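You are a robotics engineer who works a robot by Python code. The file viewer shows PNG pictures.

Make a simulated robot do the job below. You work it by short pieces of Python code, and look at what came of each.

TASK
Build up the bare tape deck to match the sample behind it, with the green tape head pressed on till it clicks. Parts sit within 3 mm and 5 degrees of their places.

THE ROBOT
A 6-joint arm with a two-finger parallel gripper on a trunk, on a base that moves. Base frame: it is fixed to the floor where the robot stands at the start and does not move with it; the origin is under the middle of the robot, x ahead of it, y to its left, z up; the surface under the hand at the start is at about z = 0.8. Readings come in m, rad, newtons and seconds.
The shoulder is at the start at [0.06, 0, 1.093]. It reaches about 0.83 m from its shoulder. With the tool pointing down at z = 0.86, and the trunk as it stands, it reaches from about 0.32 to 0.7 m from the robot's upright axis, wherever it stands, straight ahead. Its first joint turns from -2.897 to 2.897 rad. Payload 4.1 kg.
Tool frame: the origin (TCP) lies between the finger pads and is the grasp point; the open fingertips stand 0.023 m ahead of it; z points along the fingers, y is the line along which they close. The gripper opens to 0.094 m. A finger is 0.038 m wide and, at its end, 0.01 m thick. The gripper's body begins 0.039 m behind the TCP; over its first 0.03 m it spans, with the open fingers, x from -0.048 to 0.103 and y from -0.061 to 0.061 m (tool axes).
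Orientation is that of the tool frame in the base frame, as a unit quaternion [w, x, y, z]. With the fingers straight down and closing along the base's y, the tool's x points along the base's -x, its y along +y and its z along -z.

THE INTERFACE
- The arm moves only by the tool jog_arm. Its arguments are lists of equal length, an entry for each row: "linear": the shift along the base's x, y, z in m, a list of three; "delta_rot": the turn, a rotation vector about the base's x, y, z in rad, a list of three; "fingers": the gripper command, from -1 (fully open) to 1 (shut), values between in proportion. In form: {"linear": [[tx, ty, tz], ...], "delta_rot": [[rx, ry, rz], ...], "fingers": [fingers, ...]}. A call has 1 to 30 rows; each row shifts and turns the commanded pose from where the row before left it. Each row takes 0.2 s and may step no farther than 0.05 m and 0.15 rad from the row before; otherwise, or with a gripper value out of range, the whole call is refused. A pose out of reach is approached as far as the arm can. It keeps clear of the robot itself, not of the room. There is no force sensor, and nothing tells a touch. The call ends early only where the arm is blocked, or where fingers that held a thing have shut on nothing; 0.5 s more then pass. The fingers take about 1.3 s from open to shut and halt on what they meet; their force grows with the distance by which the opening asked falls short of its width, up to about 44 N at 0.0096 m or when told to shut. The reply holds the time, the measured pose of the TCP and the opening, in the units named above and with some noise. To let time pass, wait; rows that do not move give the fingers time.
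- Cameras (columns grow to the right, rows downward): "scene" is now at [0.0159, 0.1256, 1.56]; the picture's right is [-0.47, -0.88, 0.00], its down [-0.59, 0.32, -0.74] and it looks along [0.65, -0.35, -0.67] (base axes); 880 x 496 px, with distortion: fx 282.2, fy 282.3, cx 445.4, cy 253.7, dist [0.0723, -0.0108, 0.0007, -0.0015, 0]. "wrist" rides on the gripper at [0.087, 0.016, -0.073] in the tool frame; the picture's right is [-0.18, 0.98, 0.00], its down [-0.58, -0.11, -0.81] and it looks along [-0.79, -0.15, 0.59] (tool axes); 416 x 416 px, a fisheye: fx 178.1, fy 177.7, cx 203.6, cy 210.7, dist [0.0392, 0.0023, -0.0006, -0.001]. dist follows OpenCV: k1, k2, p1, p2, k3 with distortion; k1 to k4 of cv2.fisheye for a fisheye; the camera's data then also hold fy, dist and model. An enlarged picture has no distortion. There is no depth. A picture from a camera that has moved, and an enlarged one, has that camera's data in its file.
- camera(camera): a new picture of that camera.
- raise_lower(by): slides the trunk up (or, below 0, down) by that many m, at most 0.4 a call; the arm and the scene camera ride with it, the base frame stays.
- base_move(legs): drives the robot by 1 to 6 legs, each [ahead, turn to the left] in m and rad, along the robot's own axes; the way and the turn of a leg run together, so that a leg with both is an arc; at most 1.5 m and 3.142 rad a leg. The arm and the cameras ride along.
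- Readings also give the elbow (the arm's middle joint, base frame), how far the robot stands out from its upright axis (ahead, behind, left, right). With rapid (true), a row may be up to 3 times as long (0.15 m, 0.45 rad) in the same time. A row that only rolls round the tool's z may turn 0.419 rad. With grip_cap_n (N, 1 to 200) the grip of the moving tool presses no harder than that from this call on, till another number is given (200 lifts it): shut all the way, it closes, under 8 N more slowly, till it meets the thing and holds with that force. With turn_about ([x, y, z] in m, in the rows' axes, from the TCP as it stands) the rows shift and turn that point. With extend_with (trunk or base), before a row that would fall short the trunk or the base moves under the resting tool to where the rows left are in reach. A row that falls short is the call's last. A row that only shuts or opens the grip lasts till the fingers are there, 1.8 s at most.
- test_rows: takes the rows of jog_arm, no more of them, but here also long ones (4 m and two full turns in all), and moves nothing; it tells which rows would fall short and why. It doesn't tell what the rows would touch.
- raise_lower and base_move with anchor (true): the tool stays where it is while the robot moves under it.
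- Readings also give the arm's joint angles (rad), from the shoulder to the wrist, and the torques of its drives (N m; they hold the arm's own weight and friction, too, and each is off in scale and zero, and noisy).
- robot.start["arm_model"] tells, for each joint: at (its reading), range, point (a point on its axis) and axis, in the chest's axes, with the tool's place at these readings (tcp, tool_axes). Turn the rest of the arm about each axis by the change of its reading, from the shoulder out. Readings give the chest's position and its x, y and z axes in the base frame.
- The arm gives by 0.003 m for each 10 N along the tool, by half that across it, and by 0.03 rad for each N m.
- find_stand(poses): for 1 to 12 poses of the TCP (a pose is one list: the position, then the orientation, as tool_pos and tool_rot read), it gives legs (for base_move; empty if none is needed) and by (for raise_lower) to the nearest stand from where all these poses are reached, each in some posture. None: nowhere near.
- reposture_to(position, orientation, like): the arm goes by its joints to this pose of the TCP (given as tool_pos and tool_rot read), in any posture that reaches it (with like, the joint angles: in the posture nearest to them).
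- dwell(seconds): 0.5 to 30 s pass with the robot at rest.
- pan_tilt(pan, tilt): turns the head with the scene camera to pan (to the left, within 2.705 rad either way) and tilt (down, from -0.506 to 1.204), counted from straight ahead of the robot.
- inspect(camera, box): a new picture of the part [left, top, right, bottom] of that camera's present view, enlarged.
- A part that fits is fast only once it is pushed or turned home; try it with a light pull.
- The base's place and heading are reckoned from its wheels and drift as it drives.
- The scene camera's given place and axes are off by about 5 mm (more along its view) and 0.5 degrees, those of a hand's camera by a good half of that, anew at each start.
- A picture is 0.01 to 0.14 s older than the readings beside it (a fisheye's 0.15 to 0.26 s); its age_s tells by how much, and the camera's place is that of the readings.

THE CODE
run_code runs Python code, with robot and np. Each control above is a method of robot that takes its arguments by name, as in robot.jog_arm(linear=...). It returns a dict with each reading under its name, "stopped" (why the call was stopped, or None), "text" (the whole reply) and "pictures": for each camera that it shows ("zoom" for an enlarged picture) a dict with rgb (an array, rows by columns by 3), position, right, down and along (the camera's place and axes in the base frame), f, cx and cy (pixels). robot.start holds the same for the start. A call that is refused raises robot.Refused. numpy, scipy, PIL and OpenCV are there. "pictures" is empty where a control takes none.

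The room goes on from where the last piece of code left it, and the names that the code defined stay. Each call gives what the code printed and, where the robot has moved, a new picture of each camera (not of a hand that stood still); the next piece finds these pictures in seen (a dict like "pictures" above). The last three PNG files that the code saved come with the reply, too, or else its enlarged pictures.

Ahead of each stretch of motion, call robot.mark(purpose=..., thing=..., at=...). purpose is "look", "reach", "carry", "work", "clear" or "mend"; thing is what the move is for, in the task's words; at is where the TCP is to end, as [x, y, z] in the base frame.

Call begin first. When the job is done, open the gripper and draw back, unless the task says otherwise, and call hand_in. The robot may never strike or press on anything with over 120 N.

Request:
begin()

```text
The code runs in /workdir/runs/start0.
time_s: 0.0
tool_pos: [0.4291, -0.0054, 1.1154]
tool_rot: [0.0, 0.0, 1.0, 0.001]
finger_gap: 0.0943
joint angles: [0.016, 0.042, 0.0, 1.965, 0.0, 1.133, -0.016]
joint torques: [-0.98, -9.1, -0.34, -8.64, -0.13, -0.04, -0.07]
elbow: [0.1111, -0.001, 1.4044]
trunk travel left (down, up): [-0.523, 0.067]
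robot x, y, heading: [0.003, -0.0023, -0.002]
stands out: [0.478, 0.255, 0.268, 0.268]
chest position: [0.0012, 0.001, 1.0922]
chest axes: [[1.0, 0.0, 0.0], [0.0, 1.0, -0.0001], [0.0, 0.0001, 1.0]]
head pan, tilt: [-0.494, 0.733]
at 0 s; pictures: scene, wrist
```

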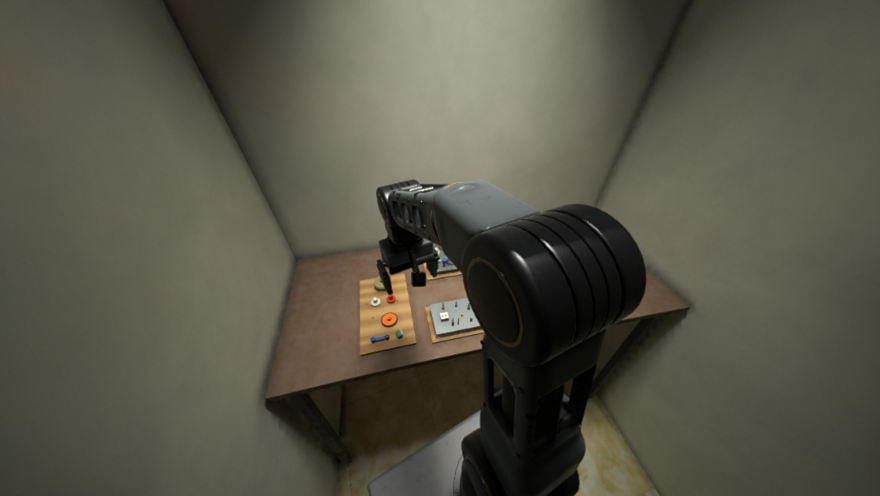

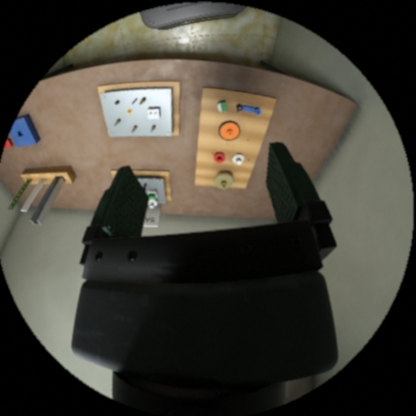

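```python
from PIL import Image
import cv2
print(robot.start.keys())
print(robot.start['arm_model'])
for k,p in robot.start['pictures'].items():
    print(k,{a:b for a,b in p.items() if a!='rgb'})
def sv(p,n): Image.fromarray(p['rgb']).save(n)
r=robot.inspect(camera='scene',box=[340,240,500,370]); z1=r['pictures']['zoom']; sv(z1,'a.png')
print({a:b for a,b in z1.items() if a!='rgb'},z1['rgb'].shape)
r=robot.inspect(camera='wrist',box=[85,70,195,180]); z2=r['pictures']['zoom']; sv(z2,'b.png')
r=robot.inspect(camera='wrist',box=[180,80,290,200]); z3=r['pictures']['zoom']; sv(z3,'c.png')
print({a:b for a,b in z3.items() if a!='rgb'},z3['rgb'].shape)
```

```text
dict_keys(['stopped', 'text', 'time_s', 'tool_pos', 'tool_rot', 'finger_gap', 'joint angles', 'joint torques', 'elbow', 'trunk travel left (down, up)', 'robot x, y, heading', 'stands out', 'chest position', 'chest axes', 'head pan, tilt', 'pictures', 'arm_model'])
{'at': [0.01571, 0.04276, 0.0, 1.96594, -0.00017, 1.13289, -0.01553], 'range': [[-2.86234, 2.86234], [-1.46608, 2.05949], [0.0, 0.0], [0.03491, 2.56563], [-2.86234, 2.86234], [-2.00713, 2.00713], [-3.00197, 3.00197]], 'point': [[0.06, -0.0001, -0.1608], [0.06, -0.0001, 0.0001], [0.064, -0.0001, 0.0936], [0.1095, -0.0009, 0.3104], [0.2225, -0.0026, 0.2975], [0.4299, -0.0059, 0.2004], [0.4299, -0.0059, 0.1304]], 'axis': [[0.0, 0.0001, -1.0], [0.0156, 0.9999, 0.0001], [0.0, 0.0, 0.0], [0.0156, 0.9999, 0.0001], [0.9055, -0.0141, -0.424], [0.0156, 0.9999, -0.0001], [0.0, -0.0001, -1.0]], 'slides': [False, False, False, False, False, False, False], 'tcp': [0.4299, -0.0059, 0.0234], 'tool_axes': [[-1.0, 0.0001, 0.0], [0.0001, 1.0, -0.0001], [0.0, -0.0001, -1.0]]}
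scene {'position': array([0.0159, 0.1256, 1.56  ]), 'right': array([-0.4743, -0.8803,  0.    ]), 'down': array([-0.5893,  0.3175, -0.7429]), 'along': array([ 0.654 , -0.3524, -0.6694]), 'f': 282.2, 'cx': 445.4, 'cy': 253.7, 'fy': 282.3, 'dist': array([ 0.0723, -0.0108,  0.0007, -0.0015,  0.    ]), 'model': 'radial', 'age_s': 0.044}
wrist {'position': array([0.3432, 0.0105, 1.1887]), 'right': array([ 1.827e-01,  9.832e-01, -3.000e-04]), 'down': array([ 0.5817, -0.1079,  0.8062]), 'along': array([ 0.7926, -0.1474, -0.5917]), 'f': 178.1, 'cx': 203.6, 'cy': 210.7, 'fy': 177.7, 'dist': array([ 0.0392,  0.0023, -0.0006, -0.001 ]), 'model': 'fisheye', 'age_s': 0.191}
{'position': array([0.0159, 0.1256, 1.56  ]), 'right': array([-0.4743, -0.8803,  0.    ]), 'down': array([-0.5893,  0.3175, -0.7429]), 'along': array([ 0.654 , -0.3524, -0.6694]), 'f': 1092.9, 'cx': 536.3, 'cy': 52.9, 'age_s': 0.044} (497, 880, 3)
{'position': array([0.3432, 0.0105, 1.1887]), 'right': array([ 1.827e-01,  9.832e-01, -3.000e-04]), 'down': array([ 0.5817, -0.1079,  0.8062]), 'along': array([ 0.7926, -0.1474, -0.5917]), 'f': 461.5, 'cx': 98.4, 'cy': 443.6, 'age_s': 0.191} (416, 416, 3)
at 0 s; pictures: a.png, b.png, c.png
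```

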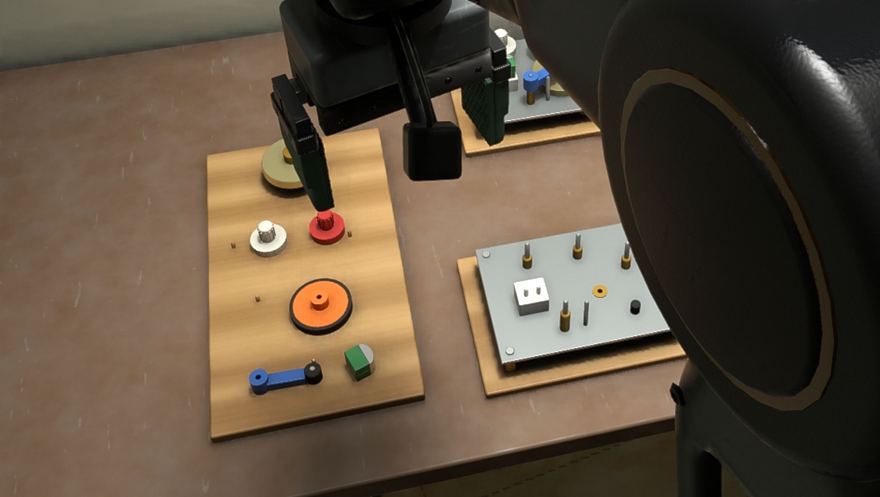

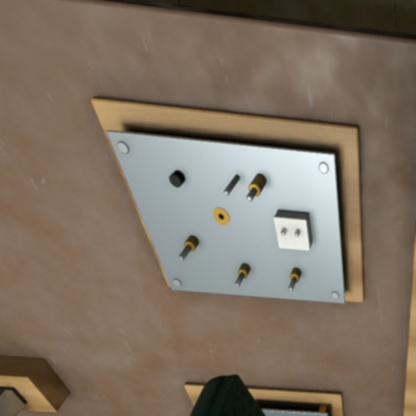

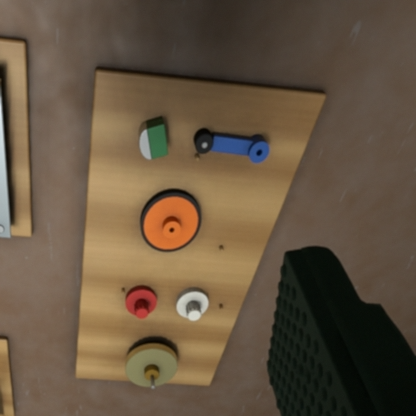

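```python
def insp(cam,box,n=None):
    r=robot.inspect(camera=cam,box=box); z=r['pictures']['zoom']
    if n: sv(z,n)
    return z
s_parts1=insp('scene',[360,305,420,350],'a.png')
s_parts2=insp('scene',[360,270,420,315],'b.png')
s_deck=insp('scene',[420,292,490,345],'c.png')
```

```text
at 0 s; pictures: a.png, b.png, c.png
```

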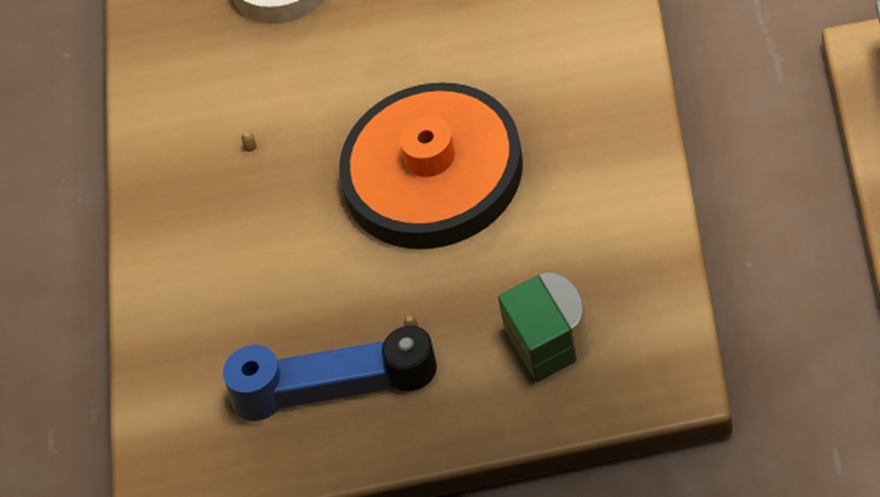

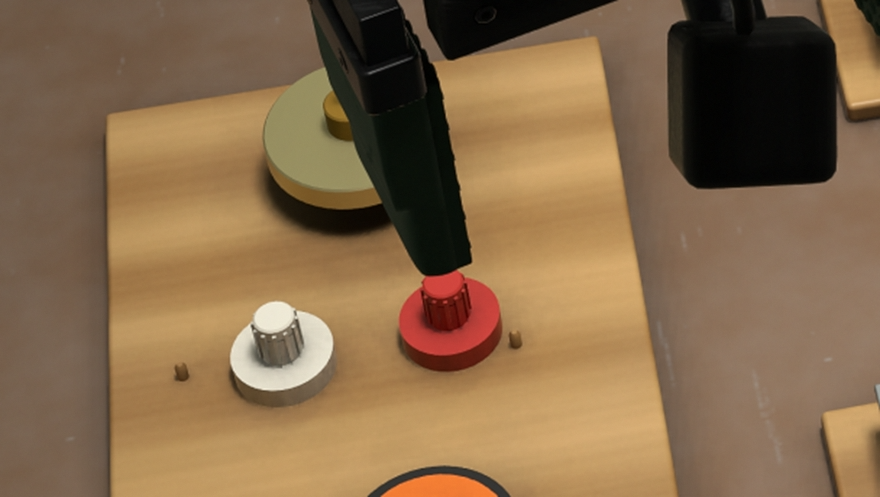

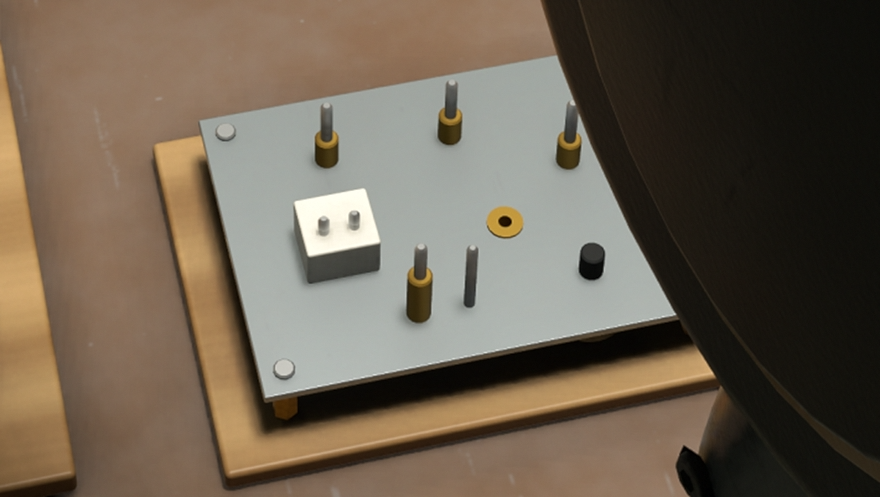

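```python
s_samp=insp('scene',[415,238,475,285],'a.png')
w_samp=insp('wrist',[115,165,185,235],'b.png')
w_oth=insp('wrist',[0,105,100,235],'c.png')
```

```text
at 0 s; pictures: a.png, b.png, c.png
```

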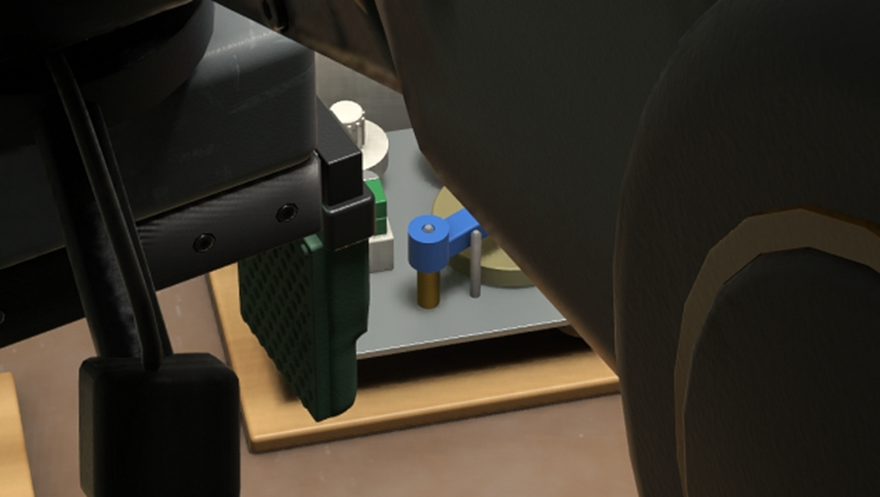

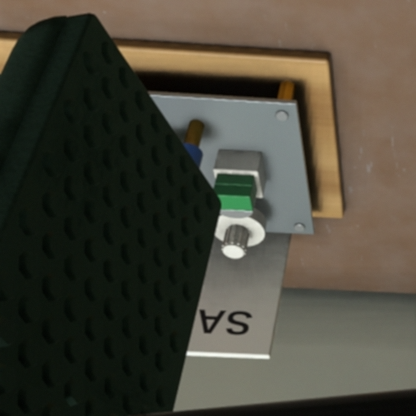

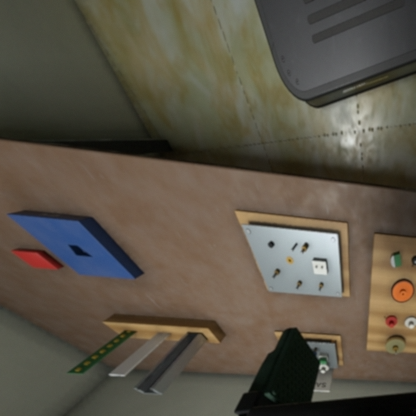

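```python
from scipy.spatial.transform import Rotation as Rot
from scipy.optimize import least_squares
np.set_printoptions(precision=4,suppress=True,linewidth=160)
def ray(p,u,v):
    R=np.array([p['right'],p['down'],p['along']]).T
    if 'dist' in p:
        K=np.array([[p['f'],0,p['cx']],[0,p['fy'],p['cy']],[0,0,1.]])
        pt=np.array([[[u,v]]],float)
        if p['model']=='fisheye': x,y=cv2.fisheye.undistortPoints(pt,K,p['dist'])[0,0]
        else: x,y=cv2.undistortPoints(pt,K,p['dist'])[0,0]
    else: x,y=(u-p['cx'])/p['f'],(v-p['cy'])/p['f']
    d=R@np.array([x,y,1]); return np.array(p['position']),d/np.linalg.norm(d)
def onz(p,u,v,z):
    o,d=ray(p,u,v); return o+d*(z-o[2])/d[2]
def tri(*obs):
    A=np.zeros((3,3));b=np.zeros(3);rs=[ray(*o) for o in obs]
    for o,d in rs:
        M=np.eye(3)-np.outer(d,d);A+=M;b+=M@o
    X=np.linalg.solve(A,b)
    return X,np.array([np.linalg.norm(np.cross(X-o,d)) for o,d in rs])
def proj(p,X):
    R=np.array([p['right'],p['down'],p['along']]); c=(np.atleast_2d(X)-p['position'])@R.T
    return np.c_[p['cx']+p['f']*c[:,0]/c[:,2],p['cy']+p['f']*c[:,1]/c[:,2]]
print('orange hole',tri((s_parts1,425.5,136),(z3,172,229.5)))
print('blue hole',tri((s_parts1,250,368),(z3,259.5,152.5)))
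print('roller pin',tri((s_parts1,406,343),(z3,204.5,145)))
print('white top',tri((s_parts2,275,317),(z3,194,315)))
print('red top',tri((s_parts2,443,285),(z3,142,312.5)))
print('board c',tri((z1,424,395),(z3,96,69)),tri((z1,211,438),(z3,326,94)),tri((z1,207,155),(z3,210,385)),tri((z1,379,129),(z3,76,378)))
print('bearing',tri((s_deck,505,221),(z2,221.5,216)))
print('screw',tri((s_deck,284,368),(z2,324,168)),tri((s_deck,225.5,130.5),(z2,335,296)))
print('sample corner',onz(s_samp,250,445,0.81), onz(s_samp,428,228,0.87))
```

```text
orange hole (array([0.5419, 0.0331, 0.8447]), array([0.0023, 0.0023]))
blue hole (array([0.5022, 0.0966, 0.8354]), array([0.0021, 0.0021]))
roller pin (array([0.4893, 0.0588, 0.8373]), array([0.0019, 0.0019]))
white top (array([0.6335, 0.0482, 0.8386]), array([0.0029, 0.0029]))
red top (array([0.6171, 0.0013, 0.8442]), array([0.0028, 0.0028]))
board c (array([ 0.4361, -0.0073,  0.828 ]), array([0.0011, 0.0011])) (array([0.4814, 0.1413, 0.8185]), array([0.0024, 0.0024])) (array([0.7716, 0.0678, 0.8031]), array([0.0032, 0.0032])) (array([ 0.7833, -0.1031,  0.7465]), array([0.0012, 0.0012]))
bearing (array([ 0.441 , -0.1591,  0.8493]), array([0.0013, 0.0013]))
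screw (array([ 0.4264, -0.073 ,  0.8509]), array([0.0002, 0.0002])) (array([ 0.5068, -0.0935,  0.8624]), array([0.0003, 0.0003]))
sample corner [ 0.6555 -0.1442  0.81  ] [ 0.6653 -0.2182  0.87  ]
at 0 s; pictures: none, as the robot has not moved
```

```python
w_fly=insp('wrist',[205,160,245,200],'a.png')
w_head=insp('wrist',[208,85,268,130],'b.png')
w_deck=insp('wrist',[105,85,170,140],'c.png')
for z in (0.8,0.81,0.82,0.83):
    print(z,'fly',onz(s_parts2,343,128,z+0.02),onz(z3,152,365,z+0.02),'board',onz(z1,424,395,z),onz(z3,96,69,z),onz(z1,379,129,z),onz(z3,76,378,z))
S=robot.start['pictures']['scene']
print('table',[onz(S,u,v,0.8) for u,v in [(266,399),(297,258),(690,307)]])
print('base',[onz(S,u,v,0.3) for u,v in [(369,484),(480,410)]])
print(robot.test_rows(linear=[[0.26,0,-0.25]],delta_rot=[[0,0,0]],fingers=[-1])['text'])
print(robot.test_rows(linear=[[0.28,0,-0.25]],delta_rot=[[0,0,0]],fingers=[-1])['text'])
```

```text
0.8 fly [0.7171 0.0035 0.82  ] [0.7047 0.003  0.82  ] board [ 0.4526 -0.0114  0.8   ] [ 0.4429 -0.0098  0.8   ] [ 0.7339 -0.089   0.8   ] [ 0.729  -0.0884  0.8   ]
0.81 fly [0.7076 0.0051 0.83  ] [0.6949 0.0032 0.83  ] board [ 0.4469 -0.0096  0.81  ] [ 0.4403 -0.0092  0.81  ] [ 0.7244 -0.0861  0.81  ] [ 0.7191 -0.0859  0.81  ]
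0.82 fly [0.6981 0.0068 0.84  ] [0.6851 0.0034 0.84  ] board [ 0.4411 -0.0078  0.82  ] [ 0.4377 -0.0087  0.82  ] [ 0.715  -0.0833  0.82  ] [ 0.7092 -0.0834  0.82  ]
0.83 fly [0.6887 0.0084 0.85  ] [0.6753 0.0036 0.85  ] board [ 0.4354 -0.006   0.83  ] [ 0.4352 -0.0082  0.83  ] [ 0.7055 -0.0805  0.83  ] [ 0.6992 -0.0808  0.83  ]
table [array([0.4944, 0.3751, 0.8   ]), array([1.0097, 0.2438, 0.8   ]), array([ 0.1612, -0.8457,  0.8   ])]
base [array([0.3357, 0.2489, 0.3   ]), array([ 0.3423, -0.2111,  0.3   ])]
every row is in reach
every row is in reach
at 0 s; pictures: scene, wrist, a.png, b.png, c.png
```

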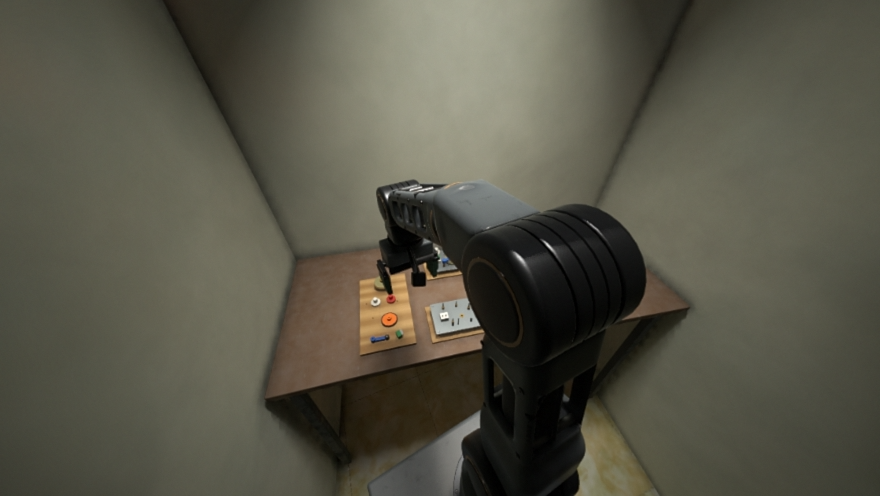

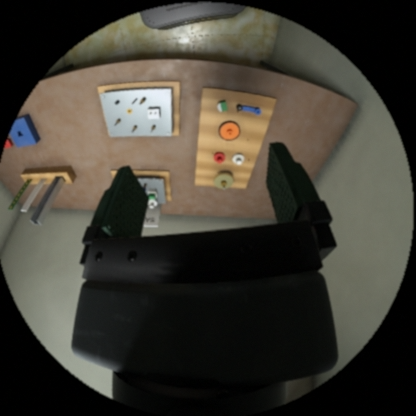

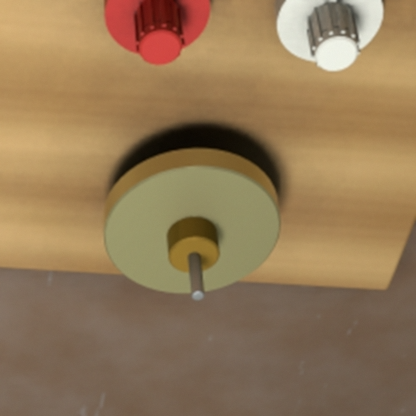

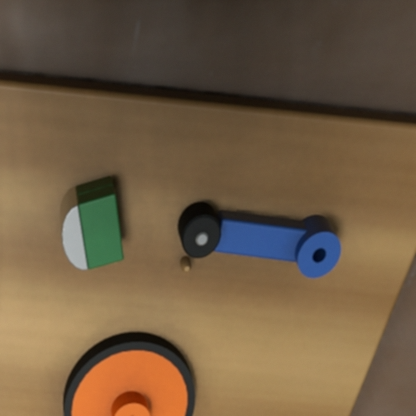

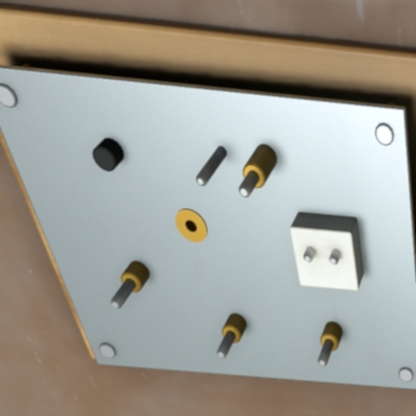

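```python
p0=np.array(robot.start['tool_pos'])
for x in (0.70,0.71,0.72,0.73,0.75):
    for z in (0.85,0.92):
        print(x,z,robot.test_rows(linear=[list(np.array([x,0.0,z])-p0)],delta_rot=[[0,0,0]],fingers=[-1])['text'])
print(robot.find_stand(poses=[[0.70,0,0.86,0,0,1,0],[0.72,0,0.86,0,0,1,0],[0.43,-0.15,0.88,0,0,1,0]])['text'])
```

```text
0.7 0.85 every row is in reach
0.7 0.92 every row is in reach
0.71 0.85 every row is in reach
0.71 0.92 every row is in reach
0.72 0.85 would fall short: row 1 (row 1: the arm is stretched; short by 0.013 m and 0.0 rad; no clear posture reaches the last pose from here; it does with the base 0.1 m ahead and 0.0 to the left; it does with the tool turned by [0.0, -0.524, 0.0] rad about the base axes; with extend_with the robot looks for a place from which the rows are in reach)
0.72 0.92 would fall short: row 1 (row 1: the arm is stretched; short by 0.009 m and 0.0 rad; no clear posture reaches the last pose from here; it does with the base 0.1 m ahead and 0.0 to the left; it does with the tool turned by [0.367, -0.367, 0.0] rad about the base axes; with extend_with the robot looks for a place from which the rows are in reach)
0.73 0.85 would fall short: row 1 (row 1: the arm is stretched; short by 0.025 m and 0.0 rad; no clear posture reaches the last pose from here; it does with the base 0.1 m ahead and 0.0 to the left; it does with the tool turned by [0.0, -0.524, 0.0] rad about the base axes; with extend_with the robot looks for a place from which the rows are in reach)
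0.73 0.92 would fall short: row 1 (row 1: the arm is stretched; short by 0.02 m and 0.0 rad; no clear posture reaches the last pose from here; it does with the base 0.1 m ahead and 0.0 to the left; it does with the tool turned by [0.0, -0.524, 0.0] rad about the base axes; with extend_with the robot looks for a place from which the rows are in reach)
0.75 0.85 would fall short: row 1 (row 1: the arm is stretched; short by 0.05 m and 0.0 rad; no clear posture reaches the last pose from here; it does with the base 0.1 m ahead and 0.0 to the left; with extend_with the robot looks for a place from which the rows are in reach)
0.75 0.92 would fall short: row 1 (row 1: the arm is stretched; short by 0.044 m and 0.0 rad; no clear posture reaches the last pose from here; it does with the base 0.1 m ahead and 0.0 to the left; it does with the tool turned by [0.0, -0.524, 0.0] rad about the base axes; with extend_with the robot looks for a place from which the rows are in reach)
legs: [[0.15, 0.0]]
by: 0.0
at 0 s; pictures: scene, wrist
```

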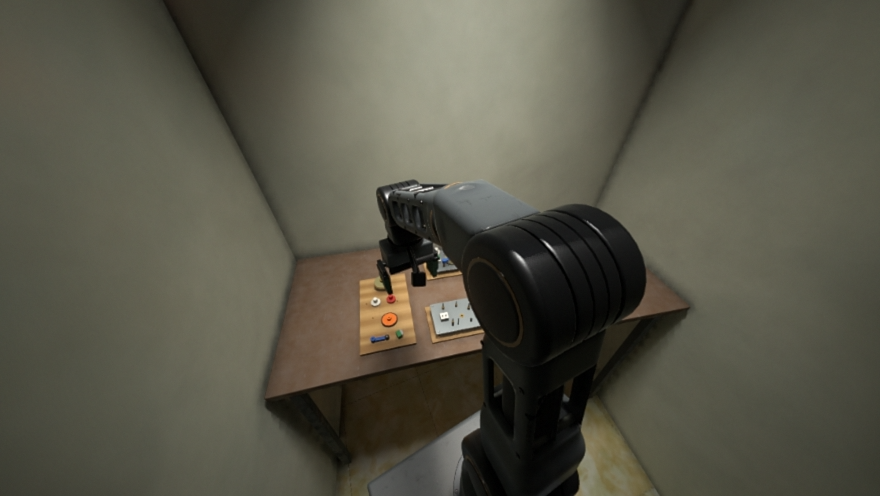

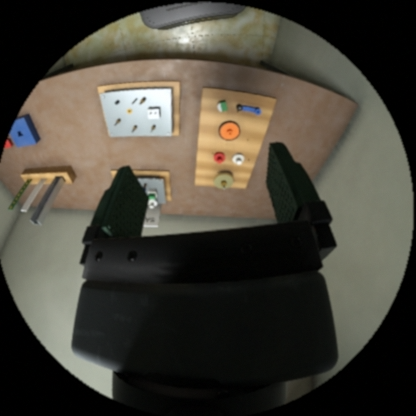

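```python
r=robot.camera(camera='wrist'); print(r.keys()); print(r['text'])
for i in range(4):
    r=robot.camera(camera='wrist'); p=r['pictures']['wrist']; print(p['position'],p['along'],r.get('tool_pos'))
for i in range(3):
    r=robot.test_rows(linear=[[0,0,0]],delta_rot=[[0,0,0]],fingers=[-1]); print(r.keys(),r.get('tool_pos'))
import time
```

```text
dict_keys(['stopped', 'text', 'taken', 'pictures'])
taken
[0.3432 0.0105 1.1887] [ 0.7926 -0.1474 -0.5917] None
[0.3432 0.0105 1.1887] [ 0.7926 -0.1474 -0.5917] None
[0.3432 0.0105 1.1887] [ 0.7926 -0.1474 -0.5917] None
[0.3432 0.0105 1.1887] [ 0.7926 -0.1474 -0.5917] None
dict_keys(['stopped', 'text', 'every row is in reach', 'pictures']) None
dict_keys(['stopped', 'text', 'every row is in reach', 'pictures']) None
dict_keys(['stopped', 'text', 'every row is in reach', 'pictures']) None
at 0 s; pictures: scene, wrist
```

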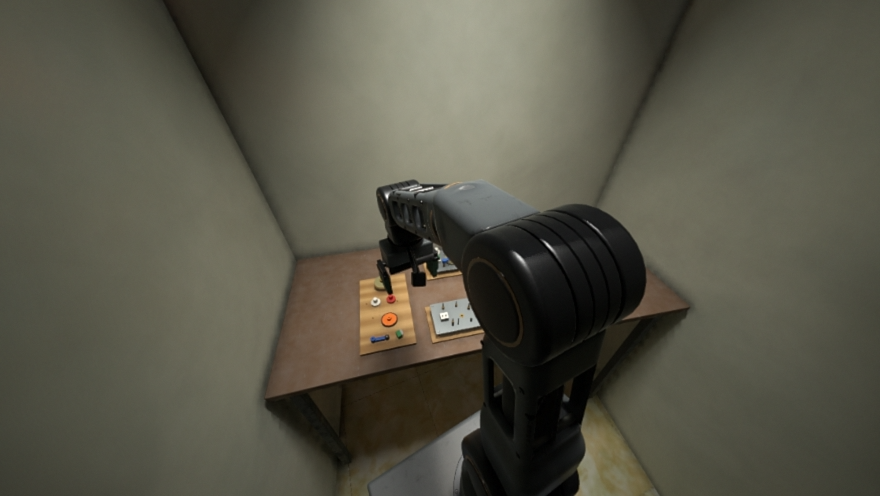

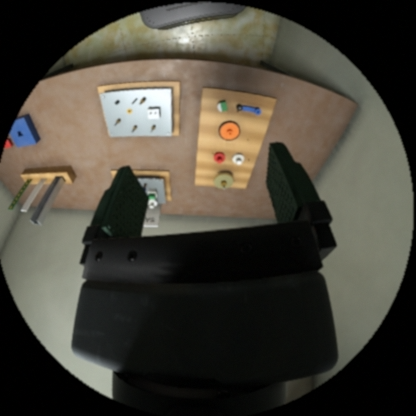

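```python
W0=robot.start['pictures']['wrist']
def camR(p):
    R=np.array([p['right'],p['down'],p['along']]).T
    U,_,Vt=np.linalg.svd(R); return U@Vt
Rt0=np.array(robot.start['arm_model']['tool_axes']).T
tcp0=np.array([0.4299,-0.0059,1.1159])
R_tc=Rt0.T@camR(W0); t_tc=Rt0.T@(W0['position']-tcp0); print(t_tc)
def tcp_from(p):
    Rt=camR(p)@R_tc.T; return p['position']-Rt@t_tc,Rt
RD=np.diag([-1.,1,-1])
def show(r):
    print('stopped',r['stopped'],'t',r['time_s'],'pos',r['tool_pos'],'gap',r['finger_gap'],'\n q',r['joint angles'],'\n tq',r['joint torques'],'chest',r['chest position'])
    p=robot.camera(camera='wrist')['pictures']['wrist']; t,R=tcp_from(p)
    print(' tcp(cam)',t,'rotvec',Rot.from_matrix(R@RD.T).as_rotvec())
robot.mark(purpose='reach',thing='stand within reach of the tape deck parts',at=[0.48,-0.006,1.116])
r=robot.base_move(legs=[[0.05,0.0]]); show(r); print(r['text'])
```

```text
[ 0.0867  0.0164 -0.0728]
stopped None t 1.1 pos [0.4793, -0.0055, 1.1153] gap 0.0943 
 q [0.016, 0.042, 0.0, 1.965, 0.0, 1.133, -0.016] 
 tq [-1.2, -8.82, -0.05, -8.7, -0.18, 0.02, -0.03] chest [0.0494, -0.0005, 1.0913]
 tcp(cam) [ 0.4801 -0.0056  1.1169] rotvec [-0.0006  0.0003 -0.0021]
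time_s: 1.1
tool_pos: [0.4793, -0.0055, 1.1153]
tool_rot: [0.0, 0.0, 1.0, 0.001]
finger_gap: 0.0943
joint angles: [0.016, 0.042, 0.0, 1.965, 0.0, 1.133, -0.016]
joint torques: [-1.2, -8.82, -0.05, -8.7, -0.18, 0.02, -0.03]
elbow: [0.1598, -0.0015, 1.4033]
trunk travel left (down, up): [-0.523, 0.067]
robot x, y, heading: [0.0511, -0.0001, -0.003]
stands out: [0.478, 0.255, 0.268, 0.268]
chest position: [0.0494, -0.0005, 1.0913]
chest axes: [[1.0, 0.0004, -0.0004], [-0.0004, 1.0, -0.0001], [0.0004, 0.0001, 1.0]]
head pan, tilt: [-0.494, 0.733]
at 1 s; pictures: scene, wrist
```

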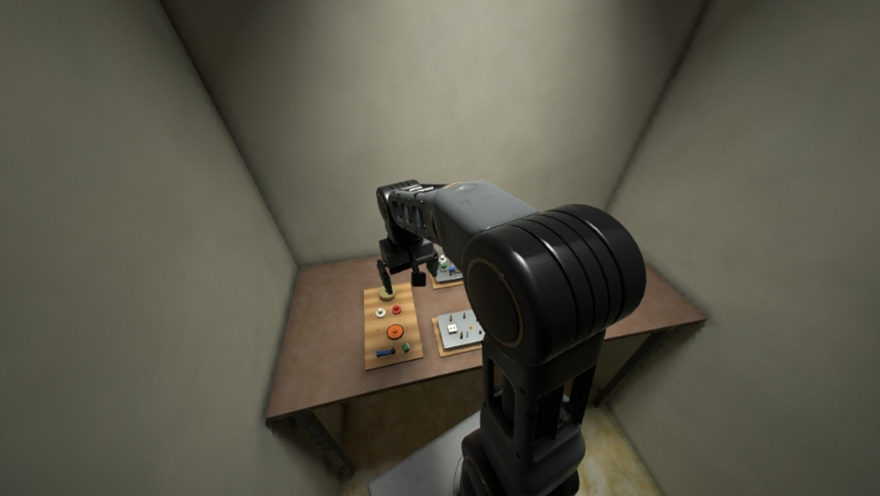

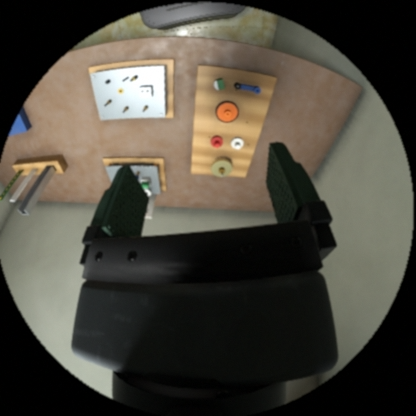

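```python
import pickle,os
V={}
def snap(name,r,scene_boxes=None,wrist=True):
    t=time.time()
    w=robot.camera(camera='wrist')['pictures']['wrist']; s=robot.camera(camera='scene')['pictures']['scene']
    wt=[]
    if wrist:
        for y in range(10,240,52):
            for x in range(40,330,52):
                if np.hypot(x+35-204,y+35-210)>200: continue
                try: wt.append(insp('wrist',[x,y,x+70,y+70]))
                except robot.Refused as e: pass
    st=[]
    for b in (scene_boxes or [[340,235,486,317],[340,295,486,377],[410,235,556,317],[410,295,556,377]]):
        st.append(insp('scene',b))
    V[name]=dict(r={k:v for k,v in r.items() if k!='pictures'},wrist=dict(p=w,tiles=wt),scene=dict(p=s,tiles=st))
    print('snap',name,len(wt),'tiles',round(time.time()-t,1),'s')
snap('v1',r)
for z in V['v1']['wrist']['tiles']: print(z['f'],z['cx'],z['cy'],z['along'],z['position'])
for z in V['v1']['scene']['tiles']: print(z['f'],z['cx'],z['cy'],z['along'],z['position'])
```

```text
snap v1 28 tiles 18.4 s
223.6 479.4 479.4 [ 0.7921 -0.1493 -0.5918] [0.3935 0.011  1.1897]
185.6 397.8 397.8 [ 0.7921 -0.1493 -0.5918] [0.3935 0.011  1.1897]
187.8 13.2 402.5 [ 0.7921 -0.1493 -0.5918] [0.3935 0.011  1.1897]
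226.1 -68.9 484.6 [ 0.7921 -0.1493 -0.5918] [0.3935 0.011  1.1897]
255.5 547.6 547.6 [ 0.7921 -0.1493 -0.5918] [0.3935 0.011  1.1897]
532.4 526.3 670.6 [ 0.7921 -0.1493 -0.5918] [0.3935 0.011  1.1897]
650.0 328.1 721.6 [ 0.7921 -0.1493 -0.5918] [0.3935 0.011  1.1897]
645.3 74.6 719.4 [ 0.7921 -0.1493 -0.5918] [0.3935 0.011  1.1897]
524.7 -119.4 667.6 [ 0.7921 -0.1493 -0.5918] [0.3935 0.011  1.1897]
255.9 -132.9 548.6 [ 0.7921 -0.1493 -0.5918] [0.3935 0.011  1.1897]
495.8 701.9 456.7 [ 0.7921 -0.1493 -0.5918] [0.3935 0.011  1.1897]
754.3 596.3 524.8 [ 0.7921 -0.1493 -0.5918] [0.3935 0.011  1.1897]
888.0 348.6 550.3 [ 0.7921 -0.1493 -0.5918] [0.3935 0.011  1.1897]
884.3 51.7 549.7 [ 0.7921 -0.1493 -0.5918] [0.3935 0.011  1.1897]
740.7 -189.3 521.3 [ 0.7921 -0.1493 -0.5918] [0.3935 0.011  1.1897]
481.2 -287.5 452.4 [ 0.7921 -0.1493 -0.5918] [0.3935 0.011  1.1897]
597.5 758.2 254.0 [ 0.7921 -0.1493 -0.5918] [0.3935 0.011  1.1897]
853.8 619.0 263.1 [ 0.7921 -0.1493 -0.5918] [0.3935 0.011  1.1897]
1006.1 355.5 266.8 [ 0.7921 -0.1493 -0.5918] [0.3935 0.011  1.1897]
1002.8 43.8 266.7 [ 0.7921 -0.1493 -0.5918] [0.3935 0.011  1.1897]
841.1 -213.8 262.5 [ 0.7921 -0.1493 -0.5918] [0.3935 0.011  1.1897]
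582.3 -345.5 253.3 [ 0.7921 -0.1493 -0.5918] [0.3935 0.011  1.1897]
539.3 724.8 24.1 [ 0.7921 -0.1493 -0.5918] [0.3935 0.011  1.1897]
796.8 604.8 -18.9 [ 0.7921 -0.1493 -0.5918] [0.3935 0.011  1.1897]
952.1 353.3 -39.1 [ 0.7921 -0.1493 -0.5918] [0.3935 0.011  1.1897]
949.1 45.9 -39.0 [ 0.7921 -0.1493 -0.5918] [0.3935 0.011  1.1897]
784.7 -199.5 -16.8 [ 0.7921 -0.1493 -0.5918] [0.3935 0.011  1.1897]
524.7 -311.4 26.7 [ 0.7921 -0.1493 -0.5918] [0.3935 0.011  1.1897]
1716.1 633.4 114.1 [ 0.6539 -0.3521 -0.6697] [0.0658 0.1256 1.56  ]
1717.0 633.2 -245.0 [ 0.6539 -0.3521 -0.6697] [0.0658 0.1256 1.56  ]
1713.3 214.2 114.1 [ 0.6539 -0.3521 -0.6697] [0.0658 0.1256 1.56  ]
1715.1 214.4 -244.4 [ 0.6539 -0.3521 -0.6697] [0.0658 0.1256 1.56  ]
at 1 s; pictures: 072_zoom.png, 073_zoom.png, 074_zoom.png
```

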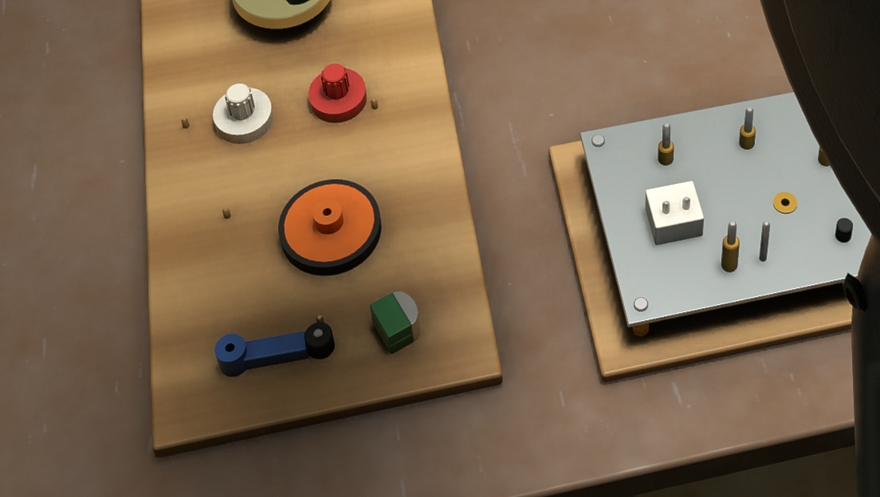

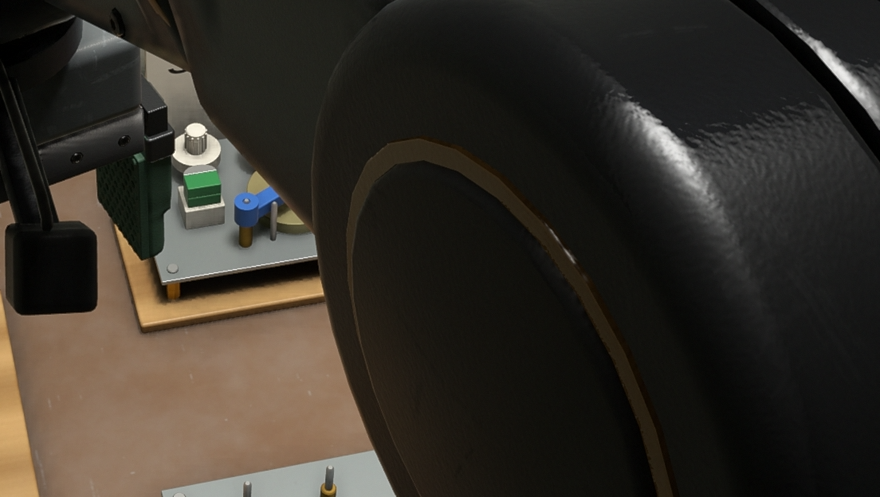

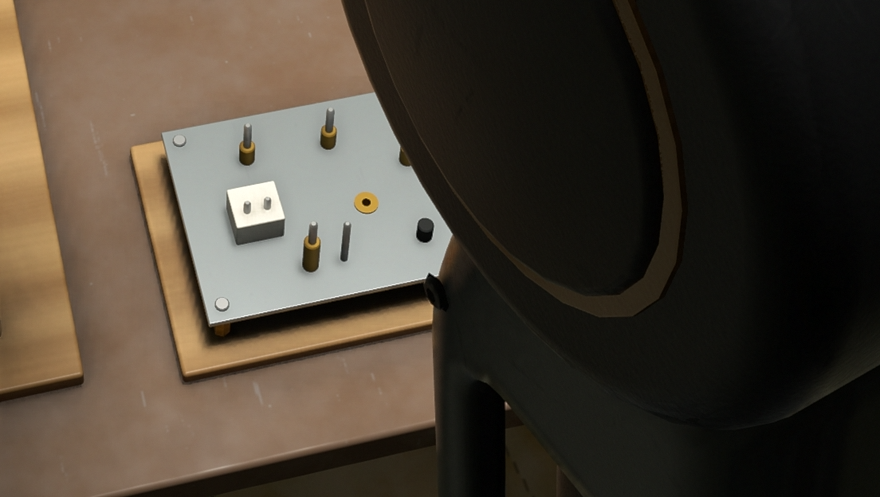

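```python
def projfull(p,X):
    c=(np.atleast_2d(X)-p['position'])@camR(p); return projc(p,c)
def projc(p,c):
    if p.get('model')=='fisheye':
        rr=np.hypot(c[:,0],c[:,1])+1e-12; th=np.arctan2(rr,c[:,2]); k=p['dist']
        td=th*(1+k[0]*th**2+k[1]*th**4+k[2]*th**6+k[3]*th**8)
        return np.c_[p['cx']+p['f']*td*c[:,0]/rr,p['cy']+p['fy']*td*c[:,1]/rr]
    zz=np.maximum(c[:,2],1e-6); x=c[:,0]/zz;y=c[:,1]/zz
    if p.get('model')=='radial':
        k1,k2,p1,p2,k3=p['dist'];r2=x*x+y*y;g=1+k1*r2+k2*r2**2
        return np.c_[p['cx']+p['f']*(x*g+2*p1*x*y+p2*(r2+2*x*x)),p['cy']+p['fy']*(y*g+p1*(r2+2*y*y)+2*p2*x*y)]
    return np.c_[p['cx']+p['f']*x,p['cy']+p['f']*y]
def addtiles(name,pts,cam='wrist'):
    p=V[name][cam]['p']
    for X in pts:
        u,v=projfull(p,X)[0]
        if cam=='wrist':
            d=np.hypot(u-204,v-210); h=34 if d<70 else 28 if d<110 else 22 if d<140 else 17
            b=[u-h,v-h,u+h,v+h]
            if d>190: continue
        else: b=[u-70,v-40,u+70,v+40]
        try: V[name][cam]['tiles'].append(insp(cam,[int(round(a)) for a in b]))
        except robot.Refused as e: print('refused',b,e)
VV={}
def render(name,cam,dirs):
    # dirs: HxWx3 in camera axes
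    H,W=dirs.shape[:2]; c=dirs.reshape(-1,3); p=V[name][cam]['p']
    uv=projc(p,c).reshape(H,W,2).astype(np.float32)
    acc=cv2.remap(p['rgb'],uv[...,0],uv[...,1],cv2.INTER_CUBIC).astype(float)*1e-6; ws=np.full((H,W),1e-6)
    for z in V[name][cam]['tiles']:
        uv=projc(z,c).reshape(H,W,2).astype(np.float32); h,w=z['rgb'].shape[:2]
        m=np.clip(np.minimum(np.minimum(uv[...,0]-2,w-3-uv[...,0]),np.minimum(uv[...,1]-2,h-3-uv[...,1]))/40,0,1)*(z['f']/1000)**4
        if m.max()==0: continue
        acc+=cv2.remap(z['rgb'],np.clip(uv[...,0],-5,2000),np.clip(uv[...,1],-5,2000),cv2.INTER_CUBIC)*m[...,None]; ws+=m
    return np.clip(acc/ws[...,None],0,255).astype(np.uint8)
def view(key,name,cam,X,half,size=(1000,800),fn=None,gamma=1.0):
    p=V[name][cam]['p']; d=np.array(X)-p['position']; L=np.linalg.norm(d); a=d/L
    rt=np.cross(a,[0,0,1.]) if abs(a[2])<0.9 else np.array([-0.27,-0.96,0])
    rt=rt-a*(rt@a); rt/=np.linalg.norm(rt); dn=np.cross(a,rt); Rv=camR(p).T@np.array([rt,dn,a]).T
    W,H=size; f=W/2/half*L; u,v=np.meshgrid(np.arange(W),np.arange(H))
    dirs=np.stack([(u-W/2)/f,(v-H/2)/f,np.ones_like(u)],-1)@Rv.T
    im=render(name,cam,dirs)
    VV[key]=dict(rgb=im,position=p['position'],right=rt,down=dn,along=a,f=f,cx=W/2,cy=H/2,Rv=Rv,name=name,cam=cam)
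    if fn: Image.fromarray((255*(im/255.)**gamma).astype(np.uint8)).save(fn)
    return VV[key]
def Rz(y): return Rot.from_rotvec([0,0,y]).as_matrix()
CMD=dict(p=np.array([0.4799,-0.0059,1.1159]),yaw=0.0,g=-1.0)
def gcmd(gap): return float(np.clip(1-2*gap/0.094,-1,1))
def plan(wps,yaw=None,g=None,v=0.2,n=None,yspan=(0,1),gspan=(0,1),blend=0.03):
    P=np.array([CMD['p']]+[np.array(w,float) for w in wps])
    pts=[P[0]]
    for i in range(1,len(P)-1):
        a=P[i-1]-P[i];b=P[i+1]-P[i];la,lb=np.linalg.norm(a),np.linalg.norm(b)
        A=P[i]+a/la*min(blend,la/2);B=P[i]+b/lb*min(blend*1.5,lb/2)
        for t in np.linspace(0,1,12): pts.append((1-t)**2*A+2*t*(1-t)*P[i]+t*t*B)
    pts.append(P[-1]); pts=np.array(pts); s=np.r_[0,np.cumsum(np.linalg.norm(np.diff(pts,axis=0),axis=1)+1e-12)]
    dy=0 if yaw is None else yaw-CMD['yaw']; g1=CMD['g'] if g is None else g
    N=n or max(2,int(np.ceil(s[-1]*1.5/(v*0.2))))
    while True:
        t=np.linspace(0,1,N+1); e=3*t**2-2*t**3
        Q=np.array([np.interp(e*s[-1],s,pts[:,k]) for k in range(3)]).T
        Y=dy*np.clip((e-yspan[0])/(yspan[1]-yspan[0]),0,1)
        if np.abs(np.diff(Y)).max()<0.145 and np.linalg.norm(np.diff(Q,axis=0),axis=1).max()<0.049: break
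        N+=1
    G=CMD['g']+(g1-CMD['g'])*np.clip((t-gspan[0])/(gspan[1]-gspan[0]),0,1)
    return np.diff(Q,axis=0),np.c_[np.zeros((N,2)),np.diff(Y)],G[1:]
LOG=[]
def run(L,D,G,**kw):
    r=None
    for i in range(0,len(L),30):
        r=robot.jog_arm(linear=np.array(L[i:i+30]).tolist(),delta_rot=np.array(D[i:i+30]).tolist(),fingers=[float(x) for x in G[i:i+30]],**kw)
        CMD['p']=CMD['p']+np.sum(L[i:i+30],0); CMD['yaw']+=np.sum(np.array(D[i:i+30])[:,2]); CMD['g']=float(G[i:i+30][-1])
        if r['stopped']: print('STOPPED',r['text']); break
    LOG.append((dict(CMD),{k:v for k,v in r.items() if k!='pictures'}))
    print('cmd',CMD); show(r); return r
def go(wps,yaw=None,g=None,cap=None,**kw):
    L,D,G=plan(wps,yaw,g,**kw)
    return run(L,D,G,**({'grip_cap_n':cap} if cap else {}))
deckpts=[np.array([0.47,-0.165,0.835])+Rz(-0.27)@[a,b,0] for a in (-0.05,0,0.05) for b in (-0.06,0,0.06)]
partpts=[[0.51,0.095,0.825],[0.495,0.06,0.825],[0.485,0.02,0.825],[0.555,0.03,0.82],[0.635,0.048,0.825],[0.625,0.0,0.825],[0.70,0.004,0.835]]
addtiles('v1',deckpts+partpts); V['v1']['cmd']=dict(CMD)
view('v1d','v1','wrist',[0.47,-0.165,0.835],0.11,fn='a.png')
view('v1p','v1','wrist',[0.58,0.03,0.82],0.09,size=(800,1200),fn='b.png');
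```

```text
at 1 s; pictures: a.png, b.png
```

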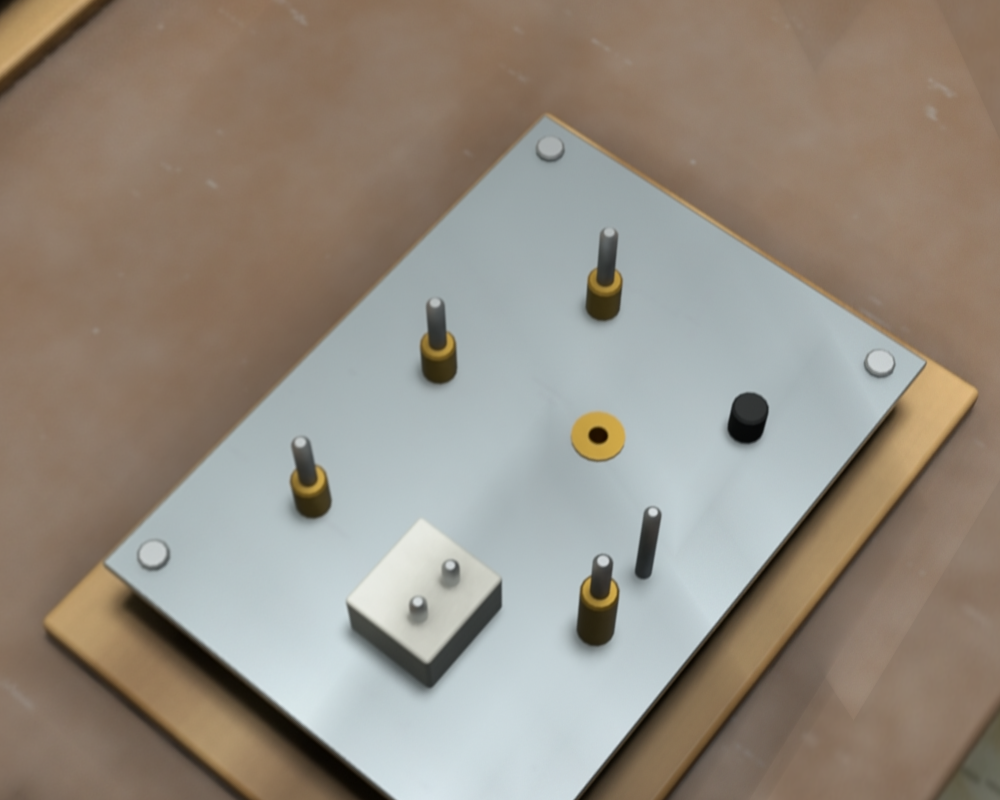

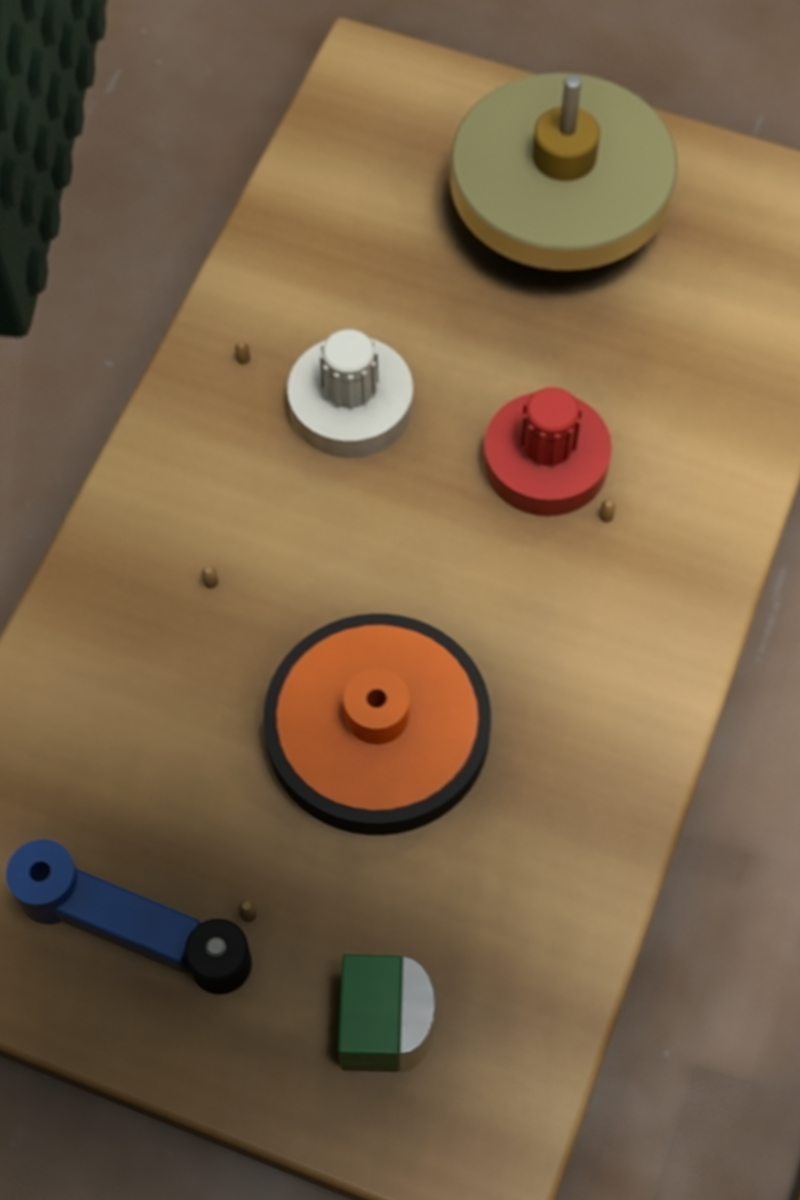

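```python
T=[0.50,-0.19,1.01]
robot.mark(purpose='look',thing='the sample behind the tape deck',at=T)
r=go([T],yaw=-0.25)
snap('v2',r); V['v2']['cmd']=dict(CMD)
samppts=[np.array([0.70,-0.235,0.85])+Rz(-0.27)@[0,b,0] for b in (-0.04,0.04)]
addtiles('v2',deckpts+partpts+samppts)
view('v2s','v2','wrist',[0.70,-0.235,0.845],0.11,fn='a.png')
view('v2d','v2','wrist',[0.47,-0.165,0.835],0.11,fn='b.png')
view('v2p','v2','wrist',[0.58,0.03,0.82],0.15,size=(1300,800),fn='c.png');
```

```text
cmd {'p': array([ 0.5 , -0.19,  1.01]), 'yaw': np.float64(-0.25), 'g': -1.0}
stopped None t 3.3 pos [0.5013, -0.1889, 1.0112] gap 0.0943 
 q [0.452, 0.379, 0.0, 1.866, 0.0, 0.899, -0.199] 
 tq [-1.57, -13.69, -0.16, -7.37, -0.22, -0.1, -0.01] chest [0.0489, -0.0005, 1.0913]
 tcp(cam) [ 0.4997 -0.1894  1.0113] rotvec [-0.0002  0.0035 -0.2535]
snap v2 28 tiles 19.0 s
at 3 s; pictures: scene, wrist, a.png, b.png, c.png
```

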